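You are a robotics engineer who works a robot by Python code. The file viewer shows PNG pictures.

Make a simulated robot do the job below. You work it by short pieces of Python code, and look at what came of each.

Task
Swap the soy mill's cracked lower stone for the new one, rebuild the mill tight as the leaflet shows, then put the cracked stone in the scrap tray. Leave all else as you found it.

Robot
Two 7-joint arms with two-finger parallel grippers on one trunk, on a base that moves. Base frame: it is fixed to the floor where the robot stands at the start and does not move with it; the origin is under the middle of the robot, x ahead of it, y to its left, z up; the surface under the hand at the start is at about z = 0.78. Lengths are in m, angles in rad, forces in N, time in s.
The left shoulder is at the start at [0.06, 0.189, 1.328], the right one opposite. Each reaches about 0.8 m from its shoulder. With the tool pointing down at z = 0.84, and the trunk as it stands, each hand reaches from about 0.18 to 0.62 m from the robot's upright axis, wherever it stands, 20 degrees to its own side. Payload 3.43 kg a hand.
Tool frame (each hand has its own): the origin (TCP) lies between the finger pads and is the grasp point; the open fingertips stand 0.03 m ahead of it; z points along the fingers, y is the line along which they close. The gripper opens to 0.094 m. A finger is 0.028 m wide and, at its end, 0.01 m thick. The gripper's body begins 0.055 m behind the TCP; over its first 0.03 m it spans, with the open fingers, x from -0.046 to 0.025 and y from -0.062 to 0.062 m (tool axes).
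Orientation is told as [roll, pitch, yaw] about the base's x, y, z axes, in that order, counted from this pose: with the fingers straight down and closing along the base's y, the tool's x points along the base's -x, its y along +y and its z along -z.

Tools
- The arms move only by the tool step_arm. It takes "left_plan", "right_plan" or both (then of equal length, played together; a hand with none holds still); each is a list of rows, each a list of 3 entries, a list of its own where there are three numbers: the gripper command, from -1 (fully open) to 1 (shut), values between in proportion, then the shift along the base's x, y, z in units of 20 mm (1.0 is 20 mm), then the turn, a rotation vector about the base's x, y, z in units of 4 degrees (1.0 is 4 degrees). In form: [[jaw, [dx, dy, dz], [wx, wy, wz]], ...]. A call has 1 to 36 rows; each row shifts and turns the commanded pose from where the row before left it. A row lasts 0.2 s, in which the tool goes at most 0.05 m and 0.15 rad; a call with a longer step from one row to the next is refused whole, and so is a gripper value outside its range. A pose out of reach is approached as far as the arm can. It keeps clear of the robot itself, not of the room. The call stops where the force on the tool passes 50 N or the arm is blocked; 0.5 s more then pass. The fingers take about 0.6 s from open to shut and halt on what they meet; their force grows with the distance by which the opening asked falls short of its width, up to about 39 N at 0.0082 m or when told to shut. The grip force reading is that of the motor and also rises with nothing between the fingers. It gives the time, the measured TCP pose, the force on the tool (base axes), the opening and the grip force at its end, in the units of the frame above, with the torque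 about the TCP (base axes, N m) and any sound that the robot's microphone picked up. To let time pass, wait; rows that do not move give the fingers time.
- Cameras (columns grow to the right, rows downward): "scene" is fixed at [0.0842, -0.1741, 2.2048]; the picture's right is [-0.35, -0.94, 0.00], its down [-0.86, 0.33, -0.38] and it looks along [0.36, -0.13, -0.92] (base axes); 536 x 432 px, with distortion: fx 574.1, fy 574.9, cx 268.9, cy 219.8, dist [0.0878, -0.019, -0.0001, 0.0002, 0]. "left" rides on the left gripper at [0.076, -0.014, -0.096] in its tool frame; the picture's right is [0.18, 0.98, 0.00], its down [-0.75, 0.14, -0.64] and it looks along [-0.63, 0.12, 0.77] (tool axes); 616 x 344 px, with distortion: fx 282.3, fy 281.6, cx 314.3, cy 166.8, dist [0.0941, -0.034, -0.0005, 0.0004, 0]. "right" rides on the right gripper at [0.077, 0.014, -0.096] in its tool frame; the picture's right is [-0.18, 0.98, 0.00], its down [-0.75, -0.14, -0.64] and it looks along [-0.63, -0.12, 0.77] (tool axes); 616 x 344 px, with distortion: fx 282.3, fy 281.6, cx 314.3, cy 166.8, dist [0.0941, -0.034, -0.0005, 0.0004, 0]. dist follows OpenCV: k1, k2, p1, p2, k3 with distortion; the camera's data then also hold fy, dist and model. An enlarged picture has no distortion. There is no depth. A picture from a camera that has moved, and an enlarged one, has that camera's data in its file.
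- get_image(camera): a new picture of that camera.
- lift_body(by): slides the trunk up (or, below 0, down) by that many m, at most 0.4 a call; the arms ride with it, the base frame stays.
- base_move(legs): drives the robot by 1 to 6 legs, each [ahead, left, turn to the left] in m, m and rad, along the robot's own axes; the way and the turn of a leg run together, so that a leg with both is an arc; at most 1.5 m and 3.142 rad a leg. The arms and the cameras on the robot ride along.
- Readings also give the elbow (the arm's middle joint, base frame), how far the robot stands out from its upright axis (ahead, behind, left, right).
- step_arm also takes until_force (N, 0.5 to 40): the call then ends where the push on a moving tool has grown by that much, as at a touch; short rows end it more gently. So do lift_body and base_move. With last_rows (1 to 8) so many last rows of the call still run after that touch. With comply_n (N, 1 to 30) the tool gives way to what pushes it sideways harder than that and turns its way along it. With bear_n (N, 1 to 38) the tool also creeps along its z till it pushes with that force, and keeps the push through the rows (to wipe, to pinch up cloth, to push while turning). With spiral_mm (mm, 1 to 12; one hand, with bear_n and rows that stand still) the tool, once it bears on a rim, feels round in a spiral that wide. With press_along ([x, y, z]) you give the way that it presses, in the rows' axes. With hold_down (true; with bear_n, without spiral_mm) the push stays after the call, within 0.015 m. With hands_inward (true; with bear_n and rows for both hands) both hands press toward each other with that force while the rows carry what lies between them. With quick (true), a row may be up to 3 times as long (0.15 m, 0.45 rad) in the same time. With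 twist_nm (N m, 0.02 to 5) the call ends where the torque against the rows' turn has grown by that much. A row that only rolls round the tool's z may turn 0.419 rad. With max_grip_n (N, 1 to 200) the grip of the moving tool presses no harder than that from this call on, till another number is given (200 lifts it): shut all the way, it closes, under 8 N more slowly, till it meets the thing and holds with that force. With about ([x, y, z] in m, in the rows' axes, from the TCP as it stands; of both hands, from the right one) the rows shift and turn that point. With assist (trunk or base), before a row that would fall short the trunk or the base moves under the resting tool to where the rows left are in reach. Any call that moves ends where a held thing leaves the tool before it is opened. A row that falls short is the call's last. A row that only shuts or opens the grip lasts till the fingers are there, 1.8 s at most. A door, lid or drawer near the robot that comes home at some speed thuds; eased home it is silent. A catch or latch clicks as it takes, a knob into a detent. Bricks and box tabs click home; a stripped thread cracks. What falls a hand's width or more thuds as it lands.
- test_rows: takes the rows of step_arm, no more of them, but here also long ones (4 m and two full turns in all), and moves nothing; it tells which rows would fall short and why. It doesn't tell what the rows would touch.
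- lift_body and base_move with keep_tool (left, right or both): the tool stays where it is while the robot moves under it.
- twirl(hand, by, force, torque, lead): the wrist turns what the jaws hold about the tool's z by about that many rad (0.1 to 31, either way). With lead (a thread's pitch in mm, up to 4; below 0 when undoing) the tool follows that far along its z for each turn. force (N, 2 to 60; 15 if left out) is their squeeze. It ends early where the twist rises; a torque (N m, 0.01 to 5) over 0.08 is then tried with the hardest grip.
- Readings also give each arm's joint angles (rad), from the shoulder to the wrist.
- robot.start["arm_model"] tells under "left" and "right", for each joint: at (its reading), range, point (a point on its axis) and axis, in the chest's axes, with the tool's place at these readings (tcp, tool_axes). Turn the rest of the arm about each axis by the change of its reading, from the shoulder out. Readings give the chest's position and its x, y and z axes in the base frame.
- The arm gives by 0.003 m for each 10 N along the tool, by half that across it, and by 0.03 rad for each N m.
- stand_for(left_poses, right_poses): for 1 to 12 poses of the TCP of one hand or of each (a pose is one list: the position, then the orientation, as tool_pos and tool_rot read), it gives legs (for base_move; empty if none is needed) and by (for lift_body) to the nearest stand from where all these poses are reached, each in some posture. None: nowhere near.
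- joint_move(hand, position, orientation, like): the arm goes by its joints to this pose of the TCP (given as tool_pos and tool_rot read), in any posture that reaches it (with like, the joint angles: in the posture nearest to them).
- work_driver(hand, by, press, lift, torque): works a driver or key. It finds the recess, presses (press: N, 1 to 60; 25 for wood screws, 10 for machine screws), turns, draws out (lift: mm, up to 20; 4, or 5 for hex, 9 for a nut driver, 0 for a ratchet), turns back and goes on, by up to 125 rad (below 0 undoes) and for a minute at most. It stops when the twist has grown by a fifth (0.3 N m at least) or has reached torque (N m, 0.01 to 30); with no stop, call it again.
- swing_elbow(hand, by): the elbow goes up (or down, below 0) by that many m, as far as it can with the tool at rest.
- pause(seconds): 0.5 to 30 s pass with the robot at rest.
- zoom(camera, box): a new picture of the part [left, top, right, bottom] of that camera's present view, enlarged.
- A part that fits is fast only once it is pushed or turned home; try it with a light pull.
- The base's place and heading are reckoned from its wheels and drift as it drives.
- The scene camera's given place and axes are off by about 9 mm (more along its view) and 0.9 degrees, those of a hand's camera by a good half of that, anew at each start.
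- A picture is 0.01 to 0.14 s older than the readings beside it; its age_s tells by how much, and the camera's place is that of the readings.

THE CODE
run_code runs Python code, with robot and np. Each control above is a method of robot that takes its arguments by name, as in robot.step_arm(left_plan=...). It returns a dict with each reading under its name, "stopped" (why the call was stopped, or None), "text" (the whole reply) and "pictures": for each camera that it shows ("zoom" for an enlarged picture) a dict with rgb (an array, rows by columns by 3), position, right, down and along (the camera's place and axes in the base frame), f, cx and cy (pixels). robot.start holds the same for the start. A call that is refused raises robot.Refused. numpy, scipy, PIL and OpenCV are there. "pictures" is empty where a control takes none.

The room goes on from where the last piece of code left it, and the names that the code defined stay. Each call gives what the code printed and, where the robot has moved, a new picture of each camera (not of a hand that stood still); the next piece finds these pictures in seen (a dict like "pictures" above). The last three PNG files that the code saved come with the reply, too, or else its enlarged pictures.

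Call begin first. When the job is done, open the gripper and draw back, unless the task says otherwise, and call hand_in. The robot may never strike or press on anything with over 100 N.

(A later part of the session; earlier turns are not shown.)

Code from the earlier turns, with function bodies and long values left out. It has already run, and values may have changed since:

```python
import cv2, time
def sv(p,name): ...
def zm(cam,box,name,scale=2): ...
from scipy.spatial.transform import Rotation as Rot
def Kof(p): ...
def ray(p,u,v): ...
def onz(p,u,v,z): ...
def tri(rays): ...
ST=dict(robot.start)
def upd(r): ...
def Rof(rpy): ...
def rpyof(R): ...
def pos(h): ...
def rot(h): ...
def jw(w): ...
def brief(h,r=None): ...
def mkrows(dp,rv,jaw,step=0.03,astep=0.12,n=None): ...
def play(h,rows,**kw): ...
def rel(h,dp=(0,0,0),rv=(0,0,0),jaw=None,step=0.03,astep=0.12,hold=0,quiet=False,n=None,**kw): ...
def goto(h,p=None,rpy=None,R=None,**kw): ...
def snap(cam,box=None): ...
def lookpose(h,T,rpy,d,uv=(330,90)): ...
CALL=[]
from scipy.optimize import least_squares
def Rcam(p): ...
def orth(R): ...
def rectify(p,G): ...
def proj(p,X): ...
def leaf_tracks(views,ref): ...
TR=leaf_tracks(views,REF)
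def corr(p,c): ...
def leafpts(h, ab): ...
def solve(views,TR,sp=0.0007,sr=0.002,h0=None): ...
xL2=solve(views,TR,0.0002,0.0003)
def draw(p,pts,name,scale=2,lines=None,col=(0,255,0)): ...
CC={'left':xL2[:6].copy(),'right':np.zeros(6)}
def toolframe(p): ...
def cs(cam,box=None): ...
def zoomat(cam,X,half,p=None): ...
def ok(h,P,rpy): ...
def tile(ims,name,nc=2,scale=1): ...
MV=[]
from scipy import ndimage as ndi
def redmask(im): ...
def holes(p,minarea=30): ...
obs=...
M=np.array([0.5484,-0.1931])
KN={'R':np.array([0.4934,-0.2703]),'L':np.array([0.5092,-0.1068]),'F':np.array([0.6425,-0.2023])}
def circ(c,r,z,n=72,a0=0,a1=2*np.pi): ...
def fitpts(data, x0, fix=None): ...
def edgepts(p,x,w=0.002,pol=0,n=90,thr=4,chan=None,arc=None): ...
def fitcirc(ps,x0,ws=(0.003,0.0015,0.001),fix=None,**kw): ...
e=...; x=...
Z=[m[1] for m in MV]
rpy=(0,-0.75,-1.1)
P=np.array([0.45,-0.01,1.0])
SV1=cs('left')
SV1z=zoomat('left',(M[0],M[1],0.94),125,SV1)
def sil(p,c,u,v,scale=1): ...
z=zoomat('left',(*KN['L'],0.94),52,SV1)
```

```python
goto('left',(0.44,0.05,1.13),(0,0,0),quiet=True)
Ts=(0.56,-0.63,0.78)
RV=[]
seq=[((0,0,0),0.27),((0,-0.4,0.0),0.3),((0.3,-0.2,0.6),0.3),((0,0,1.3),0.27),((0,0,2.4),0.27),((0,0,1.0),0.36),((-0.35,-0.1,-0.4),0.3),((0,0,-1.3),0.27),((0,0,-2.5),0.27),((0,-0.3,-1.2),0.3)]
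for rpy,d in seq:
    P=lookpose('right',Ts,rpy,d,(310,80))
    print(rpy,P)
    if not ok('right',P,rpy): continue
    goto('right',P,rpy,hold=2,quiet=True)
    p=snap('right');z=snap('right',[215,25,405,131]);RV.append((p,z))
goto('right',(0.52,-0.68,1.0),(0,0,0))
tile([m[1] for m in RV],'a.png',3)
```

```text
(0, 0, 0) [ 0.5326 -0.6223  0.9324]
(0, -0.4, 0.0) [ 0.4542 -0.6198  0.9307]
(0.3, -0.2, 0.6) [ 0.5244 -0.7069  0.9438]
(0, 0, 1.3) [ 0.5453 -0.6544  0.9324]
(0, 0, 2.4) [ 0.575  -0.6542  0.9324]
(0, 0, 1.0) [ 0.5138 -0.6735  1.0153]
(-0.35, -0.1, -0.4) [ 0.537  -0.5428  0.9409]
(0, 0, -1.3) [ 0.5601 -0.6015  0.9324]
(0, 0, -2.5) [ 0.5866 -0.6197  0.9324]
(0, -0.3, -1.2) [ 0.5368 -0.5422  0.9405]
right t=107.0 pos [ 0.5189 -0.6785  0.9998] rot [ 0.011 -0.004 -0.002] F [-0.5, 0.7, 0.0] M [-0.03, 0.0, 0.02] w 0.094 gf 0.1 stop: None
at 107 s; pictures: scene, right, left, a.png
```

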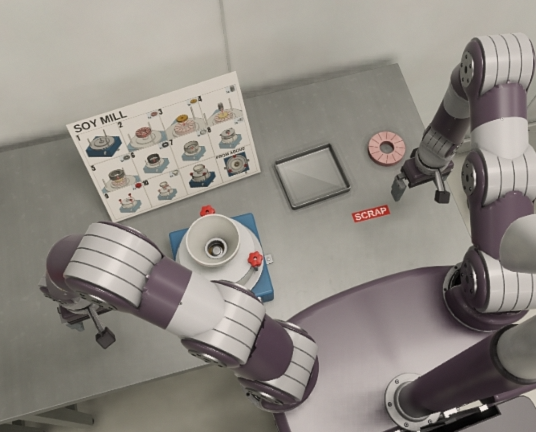

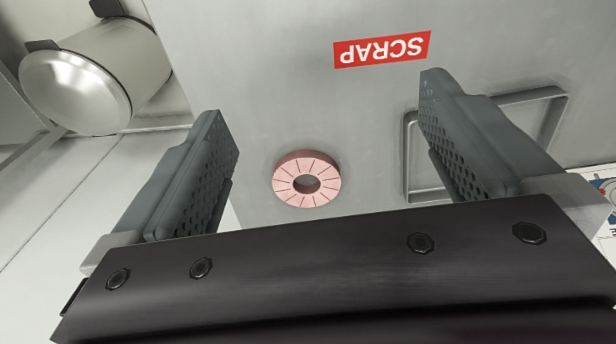

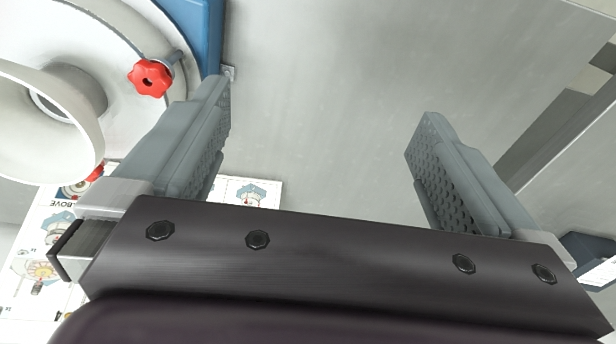

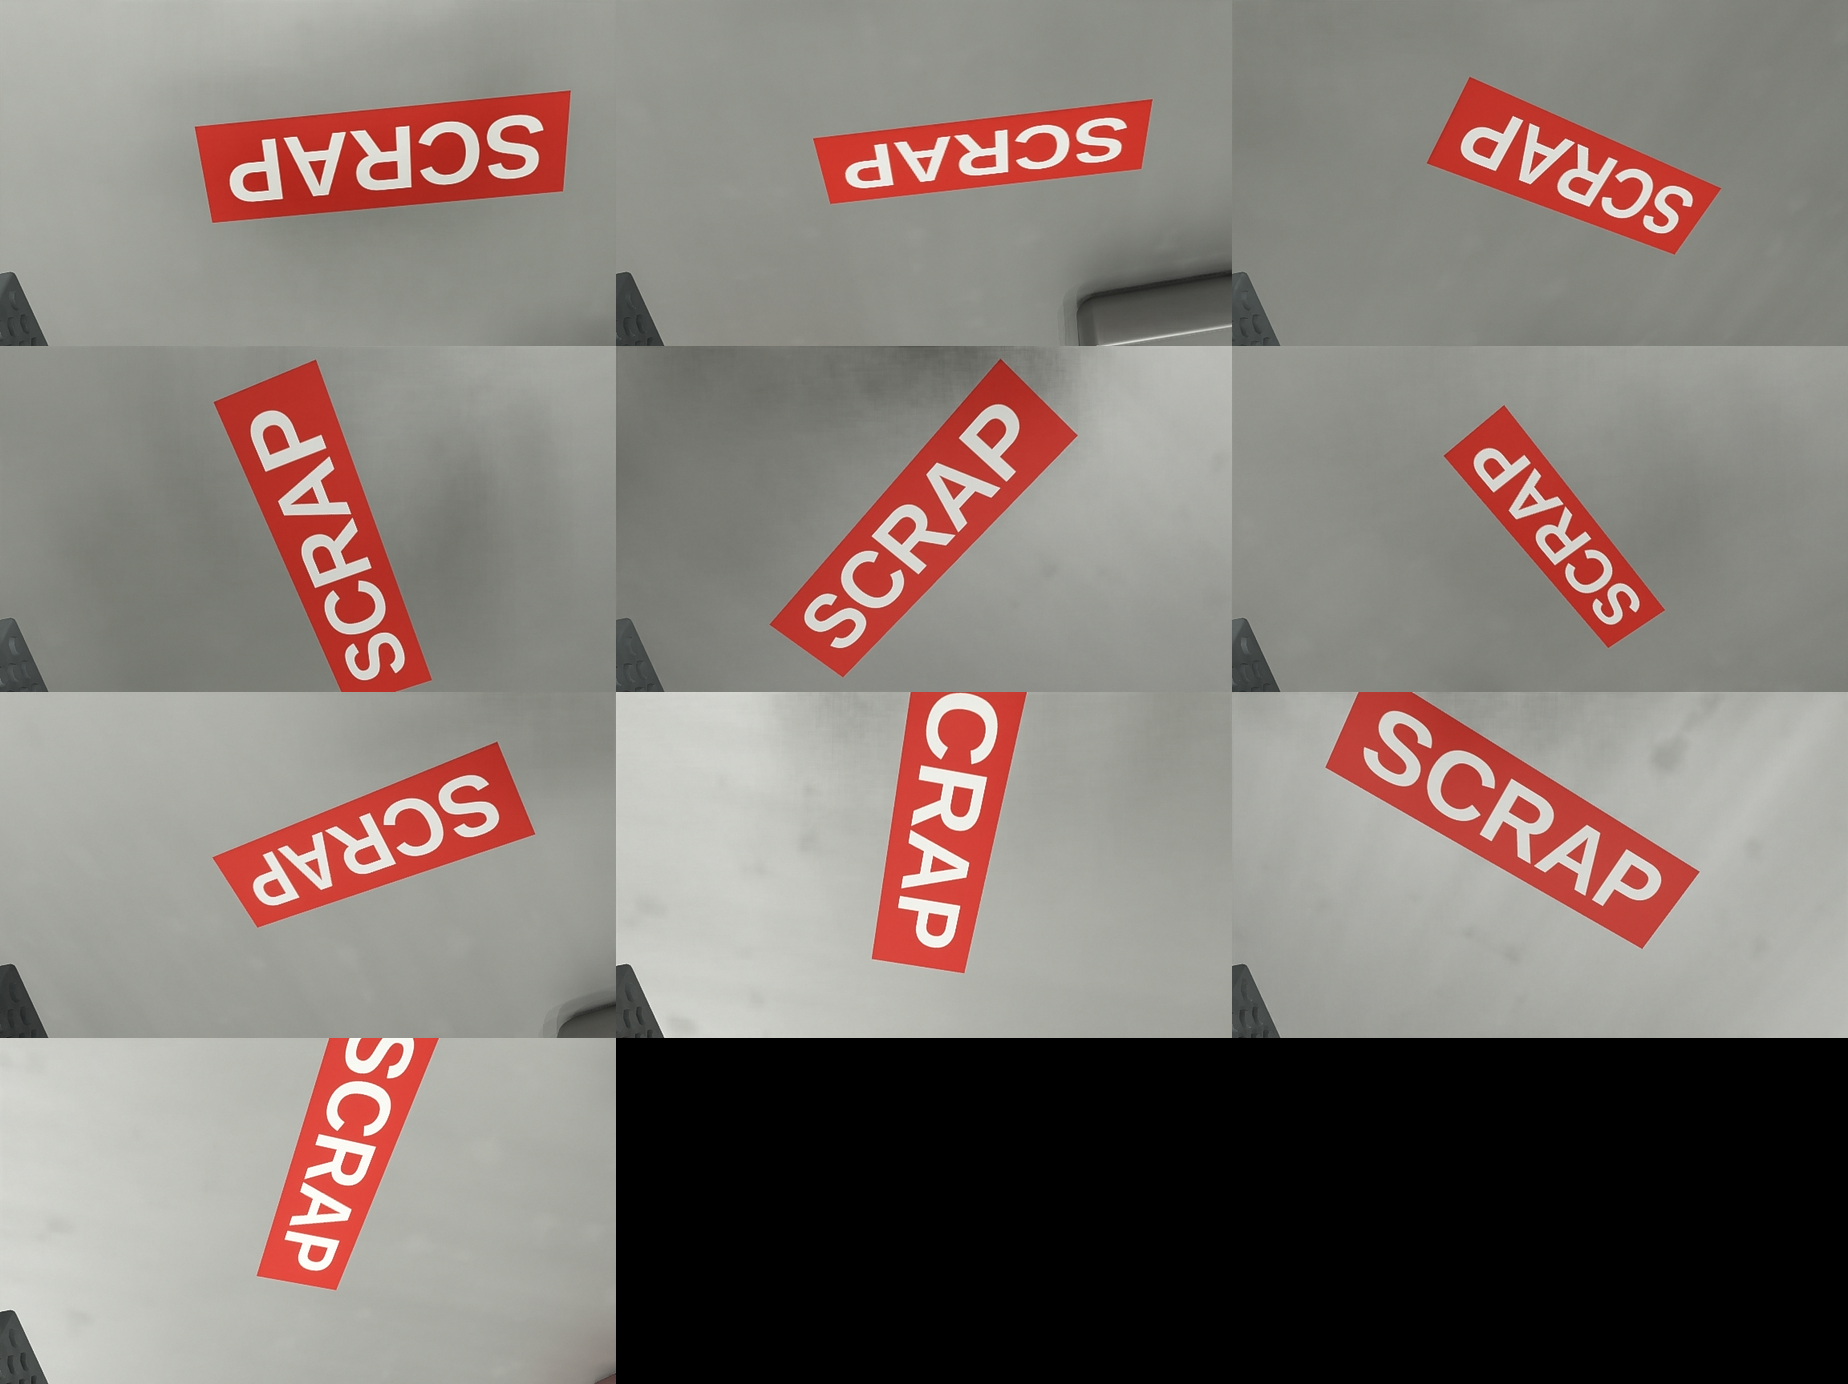

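```python
FR=[snap('right',[150,95,290,175]),snap('right',[370,55,510,135])]
FL=[snap('left',[150,55,290,135]),snap('left',[370,95,510,175])]
Tn=(0.715,-0.74,0.8)
SVs=[]
for rpy,d in [((0,0,0),0.24),((0,-0.2,0.9),0.25),((0,-0.1,-1.3),0.26),((0,-0.5,-0.3),0.27)]:
    P=lookpose('right',Tn,rpy,d,(305,95))
    print(rpy,P)
    if not ok('right',P,rpy): continue
    goto('right',P,rpy,hold=2,quiet=True)
    p=snap('right');z=snap('right',[185,28,425,162]);SVs.append((p,z))
goto('right',(0.55,-0.68,1.0),(0,0,0))
tile([m[1] for m in SVs],'a.png',2)
tile(FR+FL,'b.png',2,1.5)
```

```text
(0, 0, 0) [ 0.6891 -0.7288  0.9198]
    right hand would fall short: row 1, 2, 3, 4 (row 1: joint 5 at its end (1 is at the shoulder); short by 0.031 m and 0.0 rad; another posture of the arm reaches the last pose; with assist the robot looks for a place from which the rows are in reach)
(0, -0.2, 0.9) [ 0.6711 -0.7755  0.9202]
(0, -0.1, -1.3) [ 0.7151 -0.6903  0.9337]
    right hand would fall short: row 7, 8, 9, 10, 11, 12, 13, 14, 15 (row 7: joint 5 at its end (1 is at the shoulder); short by 0.005 m and 0.105 rad; another posture of the arm reaches the last pose; with assist the robot looks for a place from which the rows ar
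(0, -0.5, -0.3) [ 0.6198 -0.6954  0.9104]
right t=113.4 pos [ 0.5523 -0.6785  0.9992] rot [ 0.004 -0.005  0.005] F [-0.7, 0.1, 0.0] M [-0.02, -0.03, -0.01] w 0.094 gf 0.1 stop: None
at 113 s; pictures: scene, right, a.png, b.png
```

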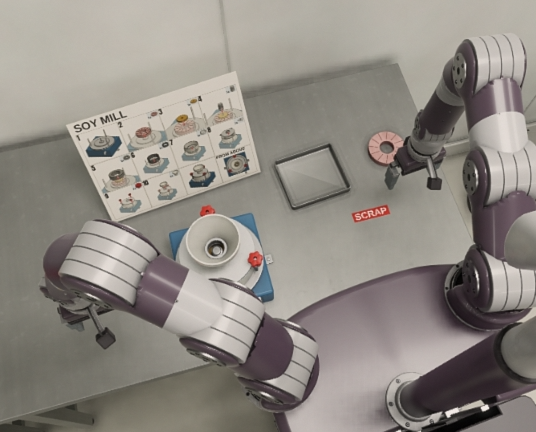

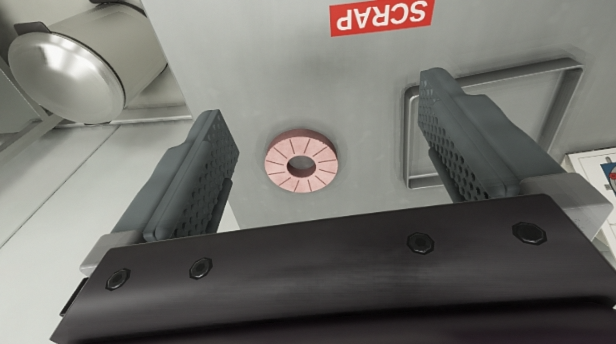

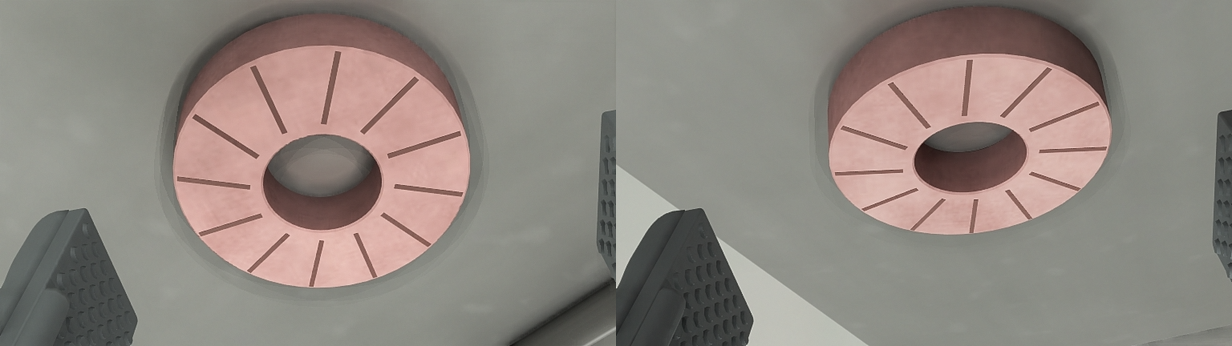

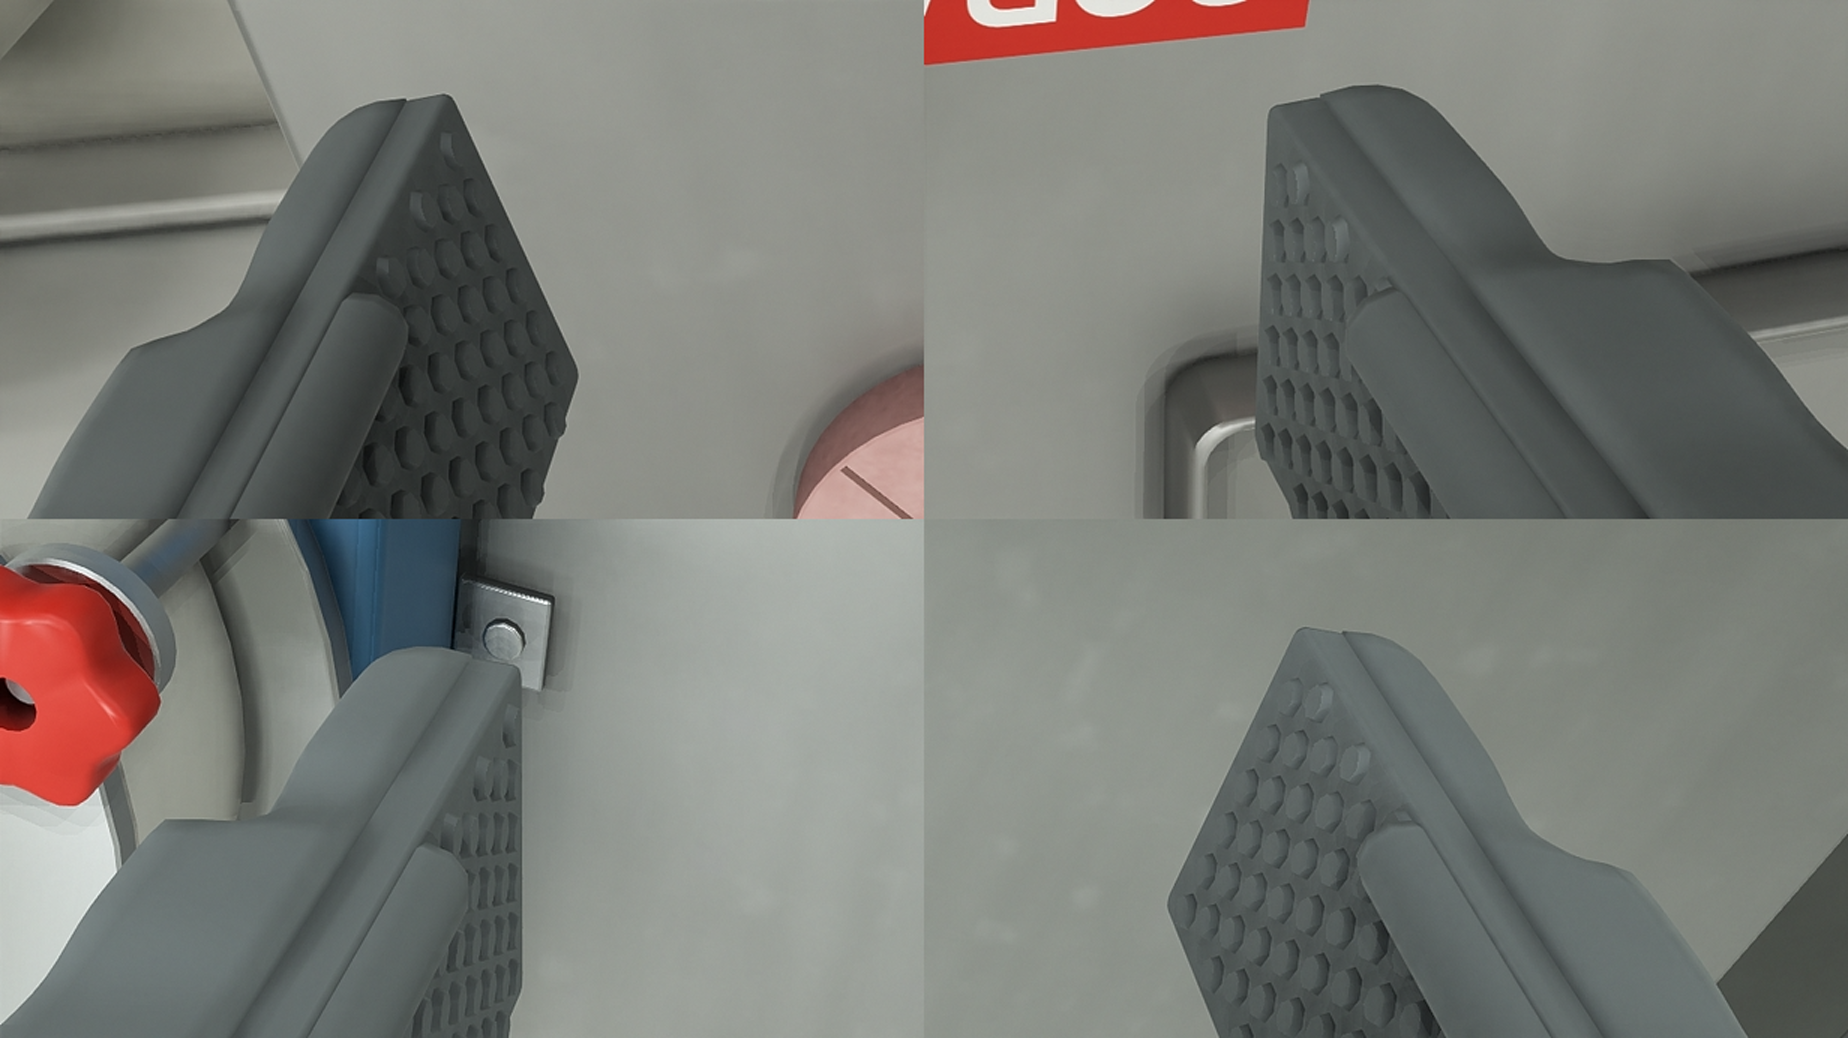

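```python
lab={ # A: bottom of S end, B: top of S end, C: top of P end, D: bottom of P end
0:{'A':(571,91),'B':(563,191),'C':(212,222),'D':(195,127)},
1:{'A':(1152-616,100),'B':(1141-616,168),'C':(830-616,204),'D':(813-616,139)},
2:{'A':(1721-1232,188),'B':(1675-1232,254),'C':(1427-1232,163),'D':(1470-1232,77)},
3:{'A':(431,680-346),'C':(214,402-346),'D':(316,360-346)},
4:{'A':(843-616,677-346),'B':(770-616,625-346),'C':(1001-616,359-346),'D':(1078-616,435-346)},
5:{'A':(1665-1232,610-346),'B':(1608-1232,648-346),'C':(1444-1232,456-346),'D':(1504-1232,405-346)},
6:{'A':(497,742-692),'B':(535,834-692),'C':(257,927-692),'D':(213,858-692)},
7:{'C':(965-616,973-692),'D':(872-616,959-692)},
8:{'A':(1325-1232,767-692),'C':(1699-1232,872-692),'D':(1642-1232,948-692)},
9:{'C':(336,1290-1038),'D':(257,1275-1038)}}
views=[];O=[]
for i,d in lab.items():
    views.append(RV[i][1])
    for k,uv in d.items(): O.append((len(views)-1,k,uv))
n0=len(views)
for i,m in enumerate(MV): views.append(m[1]['raw'])
for k in 'RLF':
    for i,u,v in obs[k]: O.append((n0+i,'k'+k,(u,v)))
for i,u,v in obs['nut']: O.append((n0+i,'nut',(u,v)))
n1=len(views)
LVs=[c[1] for c in CALL];views+=LVs
TRs=[(ab[::max(1,len(ab)//40)],uv[::max(1,len(ab)//40)]) for ab,uv in TR]
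names=sorted(set(o[1] for o in O))
X0=np.array([tri([ray(views[i],*uv) for i,k,uv in O if k==n])[0] for n in names])
def t15(u,v): return ((u+0.5)/1.5-0.5,(v+0.5)/1.5-0.5)
FO=[(FR[0],1,-1,t15(448,95)),(FR[0],-1,-1,t15(578,376)),(FR[1],1,1,t15(1269-924,106)),(FR[1],-1,1,t15(1255-924,432)),
    (FL[0],1,-1,t15(519,667-519)),(FL[0],-1,-1,t15(521,985-519)),(FL[1],1,1,t15(1301-924,627-519)),(FL[1],-1,1,t15(1168-924,905-519))]
nv=len(views)
def fba(x):
    c={'left':x[:6],'right':x[6:12]};fg=x[12:15];h=x[15:26];X=x[26:26+3*len(names)].reshape(-1,3);e=x[26+3*len(names):].reshape(nv,6)
    V=[corr(corr(p,ei),c[p['cam']]) for p,ei in zip(views,e)];o=[]
    for i,k,uv in O:o.append((proj(V[i],X[names.index(k)])[0]-uv)/1.0)
    for j,(ab,uv) in enumerate(TRs):o.append((proj(V[n1+j],leafpts(h,ab))-uv).ravel()/0.5)
    for p,sx,sy,uv in FO:
        tp,tR=toolframe(p);o.append((proj(corr(p,c[p['cam']]),tp+tR@(fg*[sx,sy,1]))[0]-uv)/4.)
    o.append((fg-[0.0135,0.0478,0.0297])/0.0006)
    o.append((e/np.array([0.0006]*3+[0.001]*3)).ravel());o.append(x[:12]/np.array(([0.005]*3+[0.01]*3)*2))
    return np.concatenate(o)
x0=np.concatenate([CC['left'],np.zeros(6),[0.0135,0.0478,0.0297],xL2[6:17],X0.ravel(),np.zeros(6*nv)])
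s=least_squares(fba,x0,x_scale=0.001,max_nfev=15)
sd=np.sqrt(np.diag(np.linalg.inv(s.jac.T@s.jac)))
print('left',s.x[:6],sd[:6]);print('right',s.x[6:12],sd[6:12]);print('finger',s.x[12:15])
for n,X in zip(names,s.x[26:26+3*len(names)].reshape(-1,3)):print(n,X)
print('pose noise',s.x[26+3*len(names):].reshape(nv,6).std(0),'cost',s.cost,len(s.fun))
CC['left']=s.x[:6].copy();CC['right']=s.x[6:12].copy()
Zs=[corr(m[1],CC['right']) for m in SVs]
x,e,n=fitpts([(Zs[0],[(173,170),(470,150),(325,45),(315,287)]),(Zs[1],[(829-616,160),(1111-616,128),(980-616,54),(960-616,234)])],[0.715,-0.74,0.05,0.8]);print(x,e)
print('outer',fitcirc(Zs,x,pol=-1,ws=(0.002,0.001),chan=(1,0,0)))
print('inner',fitcirc(Zs,[x[0],x[1],0.02,x[3]],pol=1,ws=(0.002,0.001),chan=(1,0,0)))
print(ST['text'])
```

```text
left [-0.0059  0.0038  0.0005  0.006   0.0008  0.0016] [0.0004 0.0005 0.0016 0.001  0.0018 0.0021]
right [-0.0016  0.0036  0.0035 -0.0038 -0.0091  0.009 ] [0.0006 0.0006 0.0015 0.0027 0.0029 0.0035]
finger [0.0135 0.0478 0.0297]
A [ 0.5545 -0.5653  0.7799]
B [ 0.5821 -0.5681  0.7798]
C [ 0.5719 -0.6677  0.7801]
D [ 0.5443 -0.6648  0.78  ]
kF [ 0.6424 -0.2023  0.9566]
kL [ 0.5089 -0.1072  0.9566]
kR [ 0.4935 -0.2699  0.9566]
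nut [ 0.5484 -0.1932  0.9418]
pose noise [0.0004 0.0004 0.0004 0.0005 0.0003 0.0004] cost 89.84599186041466 1043
[ 0.723  -0.7321  0.0496  0.8011] 9.44585071971267e-05
outer (array([ 0.7233, -0.7322,  0.0497,  0.8007]), 0.15, 178)
inner (array([ 0.7233, -0.7322,  0.02  ,  0.8006]), 0.07, 180)
time: 113.4
left_tool_pos: [0.4392, 0.0478, 1.128]
left_tool_rot: [0.003, 0.004, 0.003]
left_force: [0.9, -0.9, 1.0]
left_moment: [-0.02, -0.01, -0.01]
left_grip_width: 0.0942
left_grip_force: 0.1
left_joint angles: [0.852, 0.497, 0.234, 1.976, -0.01, 0.433, -0.841]
left_elbow: [0.3433, -0.0598, 1.5638]
right_tool_pos: [0.5523, -0.6785, 0.9992]
right_tool_rot: [0.004, -0.005, 0.005]
right_force: [-0.7, 0.1, 0.0]
right_moment: [-0.02, -0.03, -0.01]
right_grip_width: 0.094
right_grip_force: 0.1
right_joint angles: [0.243, 0.986, 0.049, 1.99, 0.044, 0.112, -0.288]
right_elbow: [0.4848, -0.6639, 1.4703]
right joints allow a turn about the tool's z of: [3.316, -2.793]
trunk travel left (down, up): [-0.9, 0.09]
robot x, y, heading: [0.1508, -0.406, 0.006]
stands out: [0.45, 0.256, 0.518, 0.335]
chest position: [0.1494, -0.4077, 1.3305]
chest axes: [[1.0, 0.0016, -0.0012], [-0.0016, 1.0, -0.0005], [0.0012, 0.0005, 1.0]]
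at 113 s; pictures: none, as the robot has not moved
```

```python
NS=np.array([0.7233,-0.7322])
def recov(p):
    # where the stone appears from this picture, with the FIRST picture's camera pose
    q=dict(p)
    for k in ('position','right','down','along'): q[k]=Pfirst[k]
    return fitcirc([q],[*NS,0.02,0.8006],pol=1,ws=(0.004,0.002,0.001),chan=(1,0,0),fix={3:0.8006})[0]
box=[240,125,360,192]
Pfirst=cs('right',box)
for d in [(0,0,0),(0.05,0,0),(0,0.05,0),(0,0,0.05),(-0.05,0,0),(0,-0.05,0),(0,0,-0.04),(0,0,0)]:
    rel('right',d,quiet=True);rel('right',-np.array(d),quiet=True,hold=1)
    p=cs('right',box)
    print(d,'read',pos('right'),'cam',toolframe(p['raw'])[0],'img',(recov(p)[:2]-NS)*1000,ST['right_tool_rot'],ST['right_joint angles'])
```

```text
(0, 0, 0) read [ 0.5518 -0.6793  1.    ] cam [ 0.5526 -0.678   0.9999] img [1.4389 0.4891] [0.004, -0.004, 0.004] [0.244, 0.984, 0.052, 1.991, 0.044, 0.11, -0.29]
(0.05, 0, 0) read [ 0.551  -0.68    0.9976] cam [ 0.5501 -0.6801  0.9977] img [3.0475 0.8063] [0.005, -0.006, 0.004] [0.246, 0.974, 0.073, 1.984, 0.047, 0.105, -0.295]
(0, 0.05, 0) read [ 0.5507 -0.6799  1.0003] cam [ 0.5501 -0.6796  1.0009] img [1.3863 0.657 ] [0.008, -0.002, 0.005] [0.25, 0.96, 0.091, 1.972, 0.07, 0.117, -0.321]
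(0, 0, 0.05) read [ 0.5495 -0.6825  1.0006] cam [ 0.5498 -0.6804  1.0004] img [3.2091 1.7777] [0.006, -0.002, 0.005] [0.251, 0.953, 0.11, 1.962, 0.066, 0.115, -0.319]
(-0.05, 0, 0) read [ 0.5512 -0.6795  1.0003] cam [ 0.5514 -0.6784  1.0015] img [ 1.5312 -0.172 ] [0.006, -0.002, 0.005] [0.246, 0.993, 0.009, 2.023, 0.065, 0.115, -0.312]
(0, -0.05, 0) read [ 0.5528 -0.6802  1.0004] cam [ 0.5519 -0.6789  1.0021] img [-0.8306  0.2796] [0.006, -0.002, 0.003] [0.243, 0.983, 0.028, 2.005, 0.054, 0.122, -0.298]
(0, 0, -0.04) read [ 0.5502 -0.6796  0.9983] cam [ 0.5503 -0.6776  1.0005] img [2.8435 0.2761] [0.006, -0.002, 0.003] [0.248, 0.976, 0.049, 2.002, 0.066, 0.115, -0.316]
(0, 0, 0) read [ 0.5499 -0.6797  0.9987] cam [ 0.55   -0.6777  1.0009] img [2.8519 0.4402] [0.006, -0.002, 0.003] [0.248, 0.976, 0.049, 2.0, 0.066, 0.115, -0.316]
at 128 s; pictures: scene, 199_zoom.png, 202_zoom.png, 205_zoom.png
```

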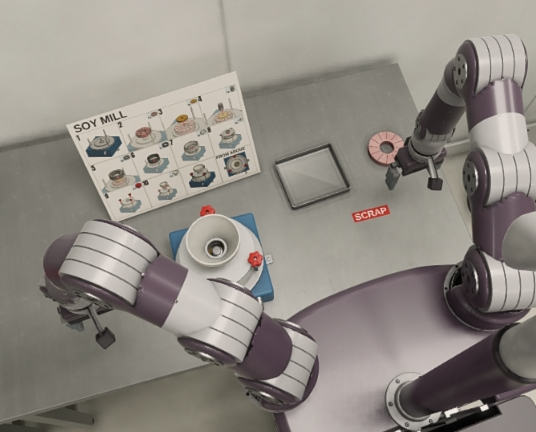

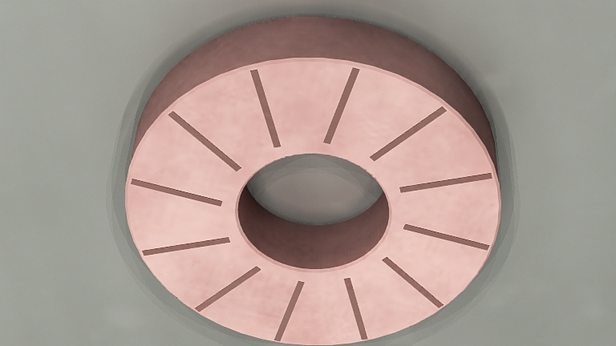

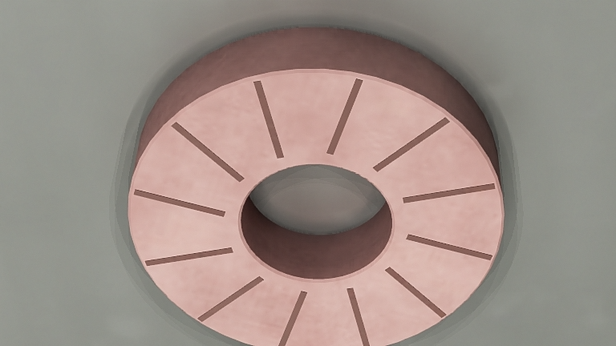

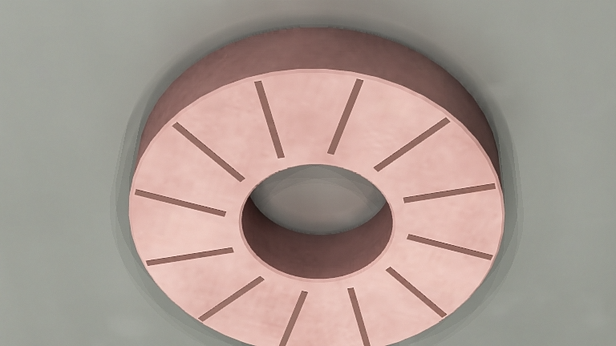

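```python
import os,glob
def yv(psi): return np.array([-np.sin(psi),np.cos(psi)])
def xv(psi): return np.array([-np.cos(psi),-np.sin(psi)])
def tpose(h):
    p=snap(h);tp,tR=toolframe(p);return tp,tR
def est(h):
    tp,tR=tpose(h);return 0.5*(tp+pos(h)+BIAS[h])
BIAS={'left':np.zeros(3),'right':np.zeros(3)}
def fine(h,P,rpy=None,tol=0.0007,it=3,**kw):
    P=np.array(P,float)
    for i in range(it):
        e=P-est(h);rv=np.zeros(3) if rpy is None else Rot.from_matrix(Rof(rpy)@rot(h).T).as_rotvec()
        if np.abs(e).max()<tol and np.abs(rv).max()<0.004: break
        r=rel(h,e*(1 if np.linalg.norm(e)>0.003 else 0.8),rv*(1 if np.linalg.norm(rv)>0.02 else 0.8),hold=1,quiet=True,**kw)
        if r['stopped']: break
    print('fine',h,'err mm',(est(h)-P)*1000,'rot',ST[h+'_tool_rot'],'F',ST[h+'_force'],'j',ST[h+'_joint angles'])
def grip(h,w,hold=2,quiet=False,**kw):
    j=1.0 if w is None else jw(w)
    r=play(h,[[j,[0,0,0],[0,0,0]]]*(1+hold),**kw)
    if not quiet: brief(h)
    return r
def sound(r=None):
    r=r or ST
    return [l for l in r['text'].split('\n') if not l.startswith(('left_','right_','time','trunk','robot x','stands','chest'))]
psi=-0.7
Gh=np.array([*(M-0.0577*yv(psi)),1.032])
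goto('right',(0.5,-0.55,1.12),(0,0,psi),jaw=jw(0.028),quiet=True)
print(ok('right',Gh+[0,0,0.04],(0,0,psi)))
goto('right',Gh+[0,0,0.085],(0,0,psi),quiet=True)
goto('right',Gh+[0,0,0.025],(0,0,psi),quiet=True)
fine('right',Gh+[0,0,0.025],(0,0,psi))
p=cs('right',[200,40,460,186])
print(fitcirc([p],[*M,0.06,1.0158],pol=-1,fix={2:0.06,3:1.0158},ws=(0.002,0.001)))
draw(p,[],'a.png',2,[circ(M,0.06,1.0158),circ(M,0.057,1.0158),circ(M,0.025,0.955)])
```

```text
True
fine right err mm [ 0.3407  0.4348 -0.1007] rot [0.005, -0.001, -0.699] F [0.6, -0.8, 0.5] j [-0.866, 1.038, -0.059, 1.573, 0.002, 0.585, 1.566]
(array([ 0.5489, -0.1933,  0.06  ,  1.0158]), 0.13, 16)
at 135 s; pictures: scene, right, a.png
```

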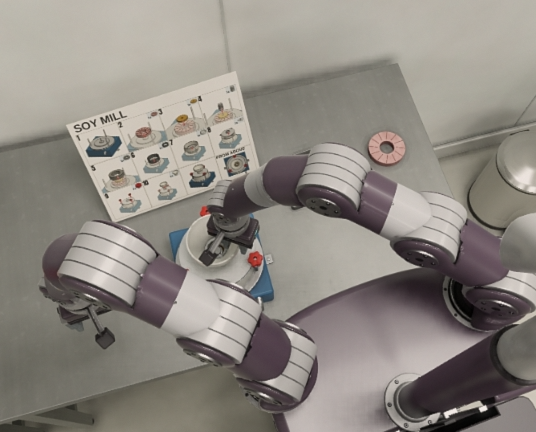

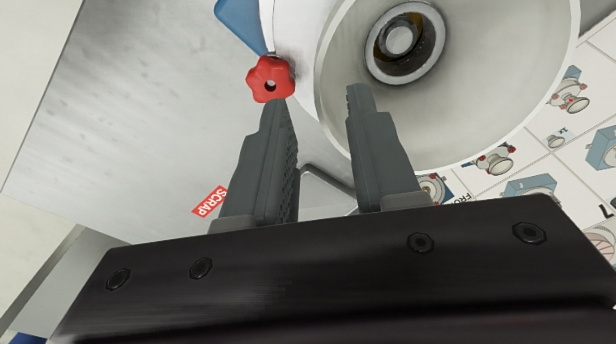

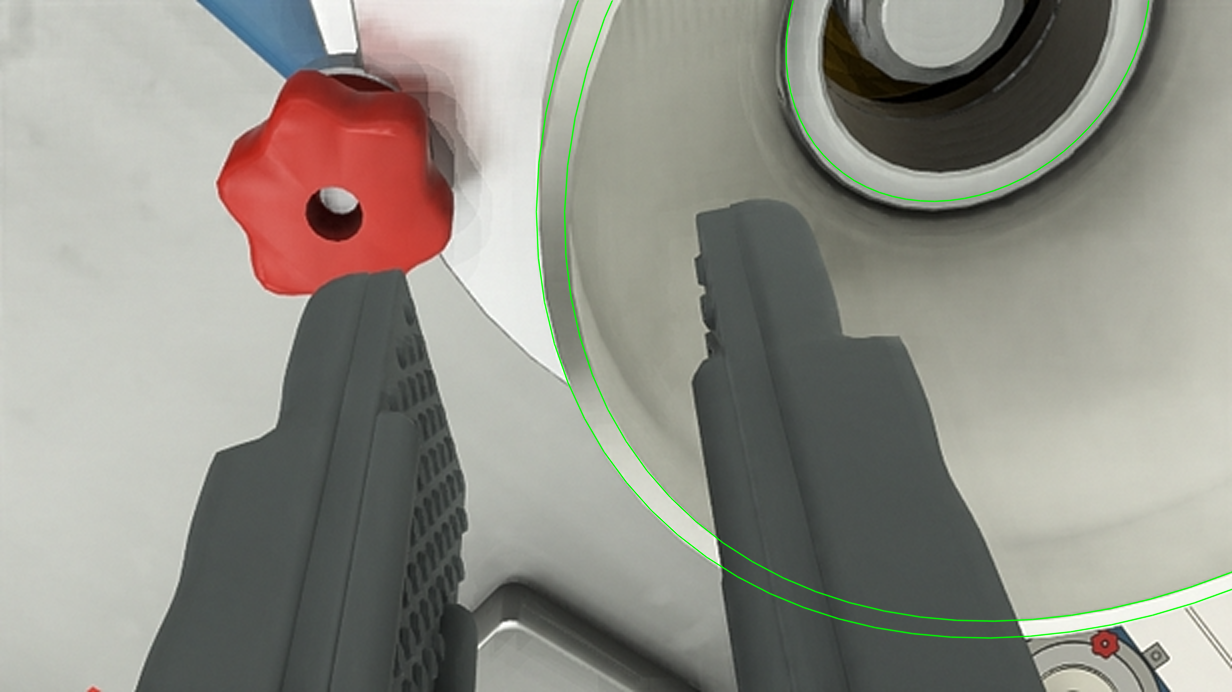

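```python
rel('right',(0,0,-0.025),step=0.008,until_force=4)
fine('right',Gh,(0,0,psi),it=1)
grip('right',0.012,hold=1)
grip('right',None,hold=3)
REC={'hopper_grasp':(est('right'),list(ST['right_tool_rot']))}
r=rel('right',(0,0,0.01),step=0.003,until_force=12,hold=3)
print(sound())
```

```text
right t=136.1 pos [ 0.5104 -0.237   1.0312] rot [ 0.     0.002 -0.702] F [-0.4, 0.5, 0.1] M [0.0, 0.0, 0.01] w 0.028 gf 0.1 stop: None
fine right err mm [ 0.3124 -0.3674 -0.0125] rot [0.0, 0.002, -0.702] F [-0.4, 0.5, 0.1] j [-0.867, 1.091, -0.042, 1.543, 0.002, 0.546, 1.567]
right t=136.9 pos [ 0.5109 -0.2374  1.0328] rot [ 0.     0.002 -0.702] F [-0.1, 0.2, -0.6] M [0.01, 0.01, -0.03] w 0.012 gf 0.0 stop: None
right t=138.1 pos [ 0.5113 -0.237   1.033 ] rot [ 0.003  0.003 -0.698] F [-0.6, 0.2, 0.0] M [-0.01, 0.07, 0.04] w 0.0033 gf 38.6 stop: None
right t=139.7 pos [ 0.5113 -0.2375  1.0417] rot [ 0.003  0.004 -0.702] F [0.0, 0.2, -0.1] M [0.01, 0.06, -0.02] w 0.0033 gf 39.2 stop: None
["right joints allow a turn about the tool's z of: [1.396, -4.538]"]
at 140 s; pictures: scene, right
```

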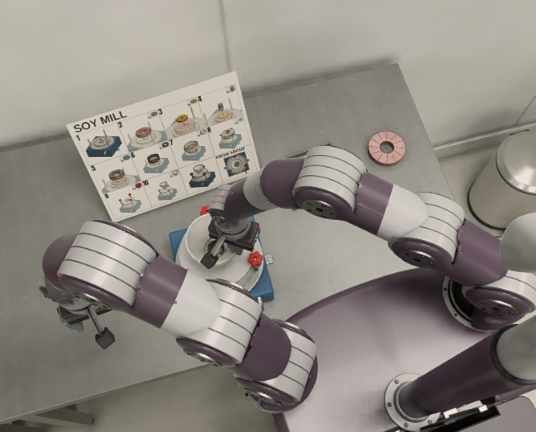

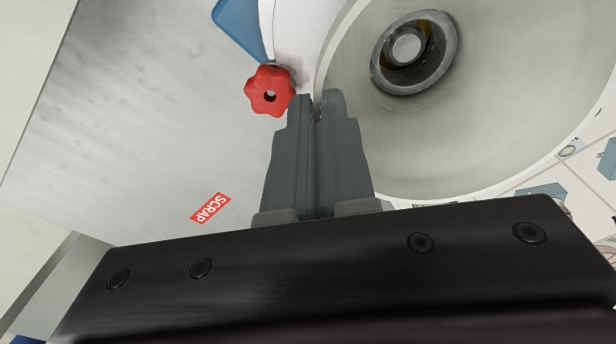

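```python
rel('right',(0,0,0.025),step=0.008,until_force=8)
rel('right',(0,0,0.045),step=0.015,hold=2)
Hh=cs('right')
HP=np.array([0.50,-0.745])
Ph=np.array([*(HP-0.0577*yv(psi)),0.78+0.100])
if ok('right',(0.47,-0.5,1.11),(0,0,psi)):
    goto('right',(0.47,-0.5,1.11),(0,0,psi),step=0.025)
if ok('right',(Ph[0],Ph[1],1.05),(0,0,psi)):
    goto('right',(Ph[0],Ph[1],1.05),(0,0,psi),step=0.025)
print(ok('right',Ph,(0,0,psi)),ST['right_joint angles'],sound())
```

```text
right t=141.1 pos [ 0.5105 -0.2378  1.0681] rot [ 0.002  0.003 -0.699] F [0.3, 0.2, -0.6] M [-0.02, 0.06, -0.02] w 0.0033 gf 38.6 stop: None
right t=142.2 pos [ 0.51   -0.2372  1.1126] rot [ 0.005  0.005 -0.703] F [0.3, 0.3, 0.0] M [-0.02, 0.01, 0.02] w 0.0033 gf 38.8 stop: None
right t=145.1 pos [ 0.4719 -0.4999  1.1096] rot [-0.004 -0.004 -0.691] F [0.8, -0.4, -1.9] M [-0.05, 0.02, -0.01] w 0.0033 gf 38.5 stop: None
right t=148.6 pos [ 0.4618 -0.7896  1.0495] rot [-0.003  0.002 -0.702] F [-0.4, 0.4, -0.7] M [-0.04, 0.05, -0.01] w 0.0033 gf 39.2 stop: None
True [0.653, 0.703, 0.204, 2.103, -0.003, 0.129, 0.052] ["right joints allow a turn about the tool's z of: [2.967, -2.967]"]
at 149 s; pictures: scene, right
```

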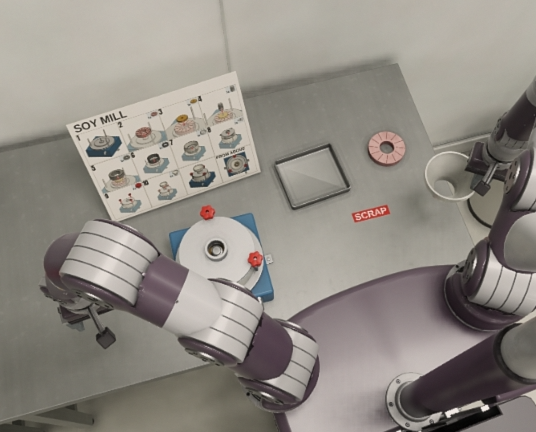

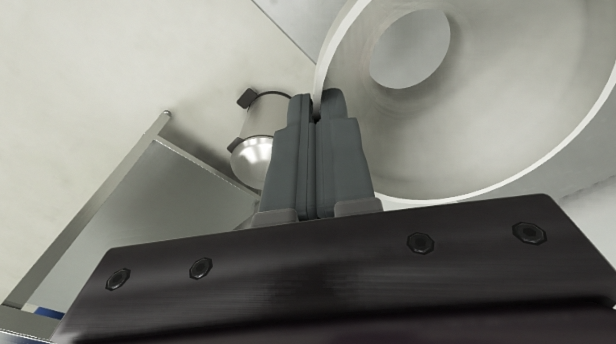

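```python
p=cs('right');print('edge',onz(p,255,0,.78),onz(p,315,62,.78))
goto('right',Ph+[0,0,0.02],(0,0,psi),step=0.02)
fine('right',Ph+[0,0,0.006],(0,0,psi),it=2)
r=rel('right',(0,0,-0.012),step=0.001,until_force=2.5)
print(sound())
```

```text
edge [ 0.405  -0.8268  0.78  ] [ 0.4987 -0.8374  0.78  ]
right t=150.7 pos [ 0.4604 -0.7886  0.8996] rot [ 0.008 -0.001 -0.701] F [0.6, 0.5, -0.8] M [-0.02, 0.0, 0.0] w 0.0036 gf 38.8 stop: None
fine right err mm [0.9782 0.0927 1.2572] rot [0.002, -0.002, -0.702] F [0.1, 0.1, -0.7] j [0.649, 0.942, 0.747, 1.442, 0.264, 0.007, -0.209]
right t=154.8 pos [ 0.4628 -0.7899  0.8777] rot [ 0.002 -0.001 -0.702] F [0.7, 0.3, -0.7] M [-0.02, 0.03, -0.05] w 0.0036 gf 39.1 stop: stopped in row 10 (right hand): the force on the tool changed by as much as was asked; the commanded pose now lies on the row's line, as far along as the tool got
["right joints allow a turn about the tool's z of: [5.76, -5.76]", "stopped in row 10 (right hand): the force on the tool changed by as much as was asked; the commanded pose now lies on the row's line, as far along as the tool got"]
at 155 s; pictures: scene, right
```

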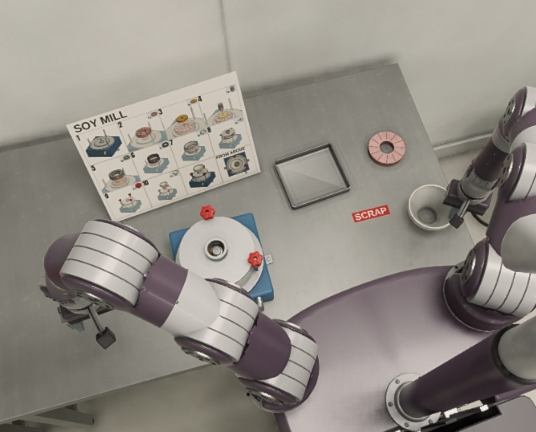

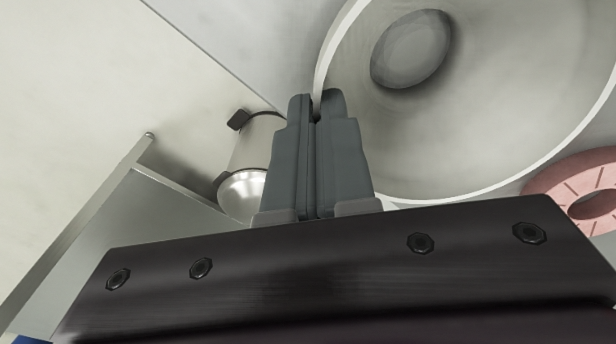

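```python
REC['hopper_place']=(est('right'),list(ST['right_tool_rot']))
grip('right',0.028,hold=2)
rel('right',(0,0,0.03),step=0.01,hold=1)
p=cs('right');print(fitcirc([p],[*HP,0.06,0.864],pol=-1,fix={2:0.06,3:0.864},ws=(0.004,0.002,0.001)))
draw(p,[],'a.png',2,[circ(HP,0.06,0.864),circ(HP,0.027,0.78)])
rel('right',(0,0,0.10),step=0.025)
goto('right',(0.52,-0.66,1.06),(0,0,0))
print(REC)
```

```text
right t=155.7 pos [ 0.4628 -0.7895  0.878 ] rot [ 0.002 -0.001 -0.702] F [-0.4, -0.3, 0.4] M [0.02, 0.0, -0.04] w 0.0285 gf 0.0 stop: None
right t=156.9 pos [ 0.4629 -0.7885  0.9086] rot [ 0.002 -0.001 -0.702] F [0.1, 0.2, -0.3] M [0.0, 0.05, -0.01] w 0.0285 gf 0.0 stop: None
(array([ 0.4991, -0.7455,  0.06  ,  0.864 ]), 0.38, 43)
right t=158.2 pos [ 0.4635 -0.7874  1.0106] rot [ 0.002 -0.002 -0.704] F [-0.2, -0.3, 0.5] M [0.01, 0.01, -0.02] w 0.0285 gf 0.2 stop: None
right t=160.4 pos [ 0.519  -0.6626  1.0559] rot [-0.005  0.008  0.004] F [1.1, 0.1, 0.6] M [0.01, 0.0, 0.0] w 0.0285 gf 0.1 stop: None
{'hopper_grasp': (array([ 0.5114, -0.2369,  1.0328]), [0.003, 0.003, -0.698]), 'hopper_place': (array([ 0.4627, -0.7891,  0.878 ]), [0.002, -0.001, -0.702])}
at 160 s; pictures: scene, right, a.png
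```

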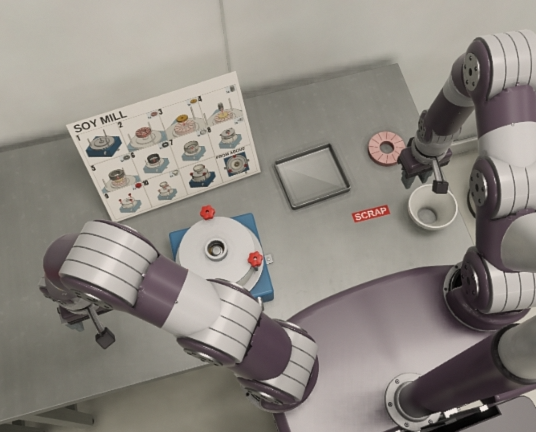

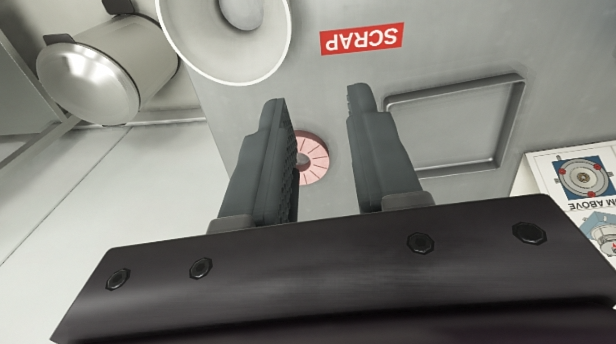

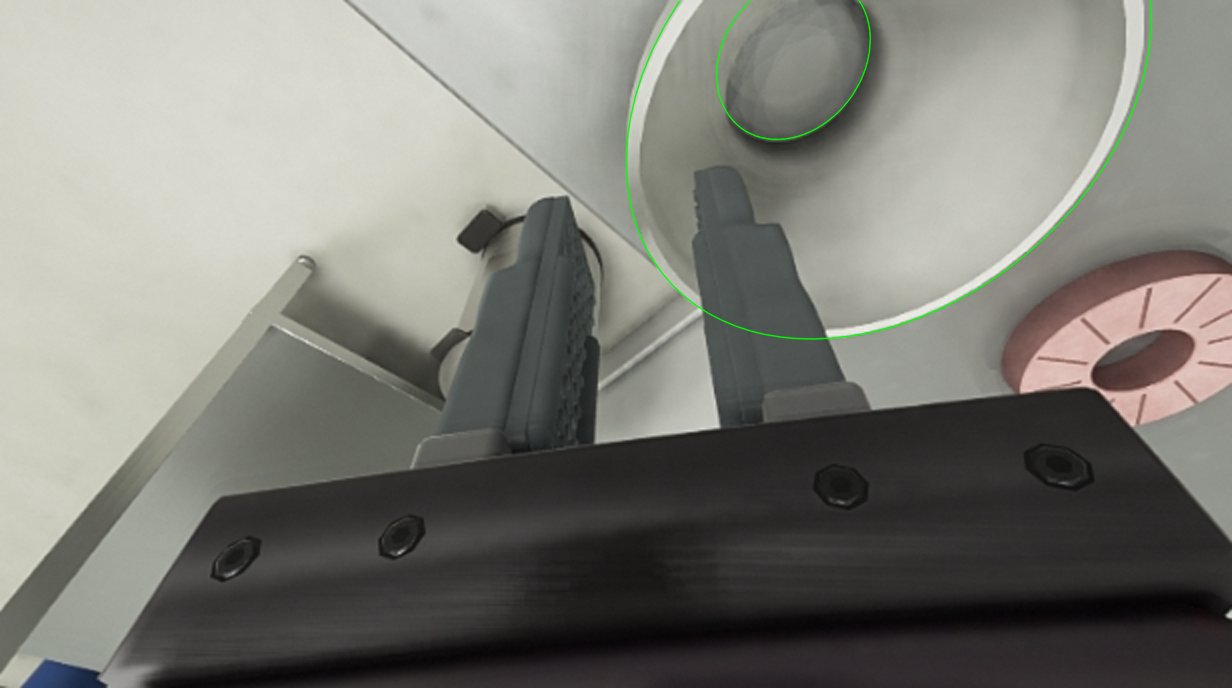

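```python
KN={'R':np.array([0.4935,-0.2699]),'L':np.array([0.5089,-0.1072]),'F':np.array([0.6424,-0.2023])}
def star(p,c,z=0.9555):
    m=redmask(p['rgb']).astype(np.float32);m=ndi.binary_fill_holes(m>0).astype(np.float32)
    away=np.arctan2(*(c-np.array(p['position'])[:2])[::-1]);A=[];Rr=[]
    for a in away+np.linspace(-1.57,1.57,61):
        rr=np.linspace(0.008,0.026,91);uv=proj(p,np.stack([c[0]+rr*np.cos(a),c[1]+rr*np.sin(a),np.full(91,z)],1))
        s=ndi.map_coordinates(m,[uv[:,1],uv[:,0]],order=1,cval=1);j=np.argmax(s<0.5)
        if j>0 and 0.0135<rr[j]<0.0215:A.append(a);Rr.append(rr[j])
    A=np.array(A);Rr=np.array(Rr)
    if len(A)<15: return None
    k=np.linalg.lstsq(np.stack([np.ones_like(A),np.cos(6*A),np.sin(6*A)],1),Rr,rcond=None)[0]
    return np.array([np.degrees(np.arctan2(k[2],k[1])/6)%60,k[0],np.hypot(k[1],k[2])])
for k in 'RLF':
    print(k,[star(corr(MV[i][1]['raw'],CC['left']),KN[k]) for i,u,v in obs[k]])
goto('left',(0.48,-0.1,1.1),(0,0,-0.5),jaw=jw(0.06),quiet=True)
goto('left',(*KN['R'],1.06),(0,0,-1.0),quiet=True)
fine('left',(*KN['R'],1.01),(0,0,-1.0))
def holepos(cam,c,z,half=60):
    p=zoomat(cam,(*c,z),half);hs=np.array(holes(p));uv=proj(p,(*c,z))[0]
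    j=np.argmin(np.hypot(hs[:,0]-uv[0],hs[:,1]-uv[1]));X=onz(p,hs[j,0],hs[j,1],z)
    return X,p
X,p=holepos('left',KN['R'],0.9566,90);print(X,star(p,KN['R']))
draw(p,[(*KN['R'],0.9566)],'a.png',2,[circ(KN['R'],0.019,0.9555)])
```

```text
R [array([24.7343,  0.0168,  0.0015]), array([24.2849,  0.0164,  0.0016]), array([25.1953,  0.0168,  0.0014]), array([24.8739,  0.0162,  0.0015])]
L [array([23.8798,  0.0168,  0.0015]), array([24.364 ,  0.0164,  0.0016]), array([21.1461,  0.0161,  0.0015])]
F [array([24.8967,  0.0164,  0.0017]), array([24.4103,  0.0165,  0.0016]), array([27.1627,  0.0162,  0.0016])]
fine left err mm [-0.6688  0.3511  0.5186] rot [-0.002, 0.0, -0.994] F [-0.1, 0.4, 0.7] j [-0.178, 0.7, 0.405, 2.054, -0.01, -0.016, -0.806]
[ 0.4926 -0.2694  0.9566] [24.0281  0.016   0.0015]
at 167 s; pictures: scene, left, a.png
```

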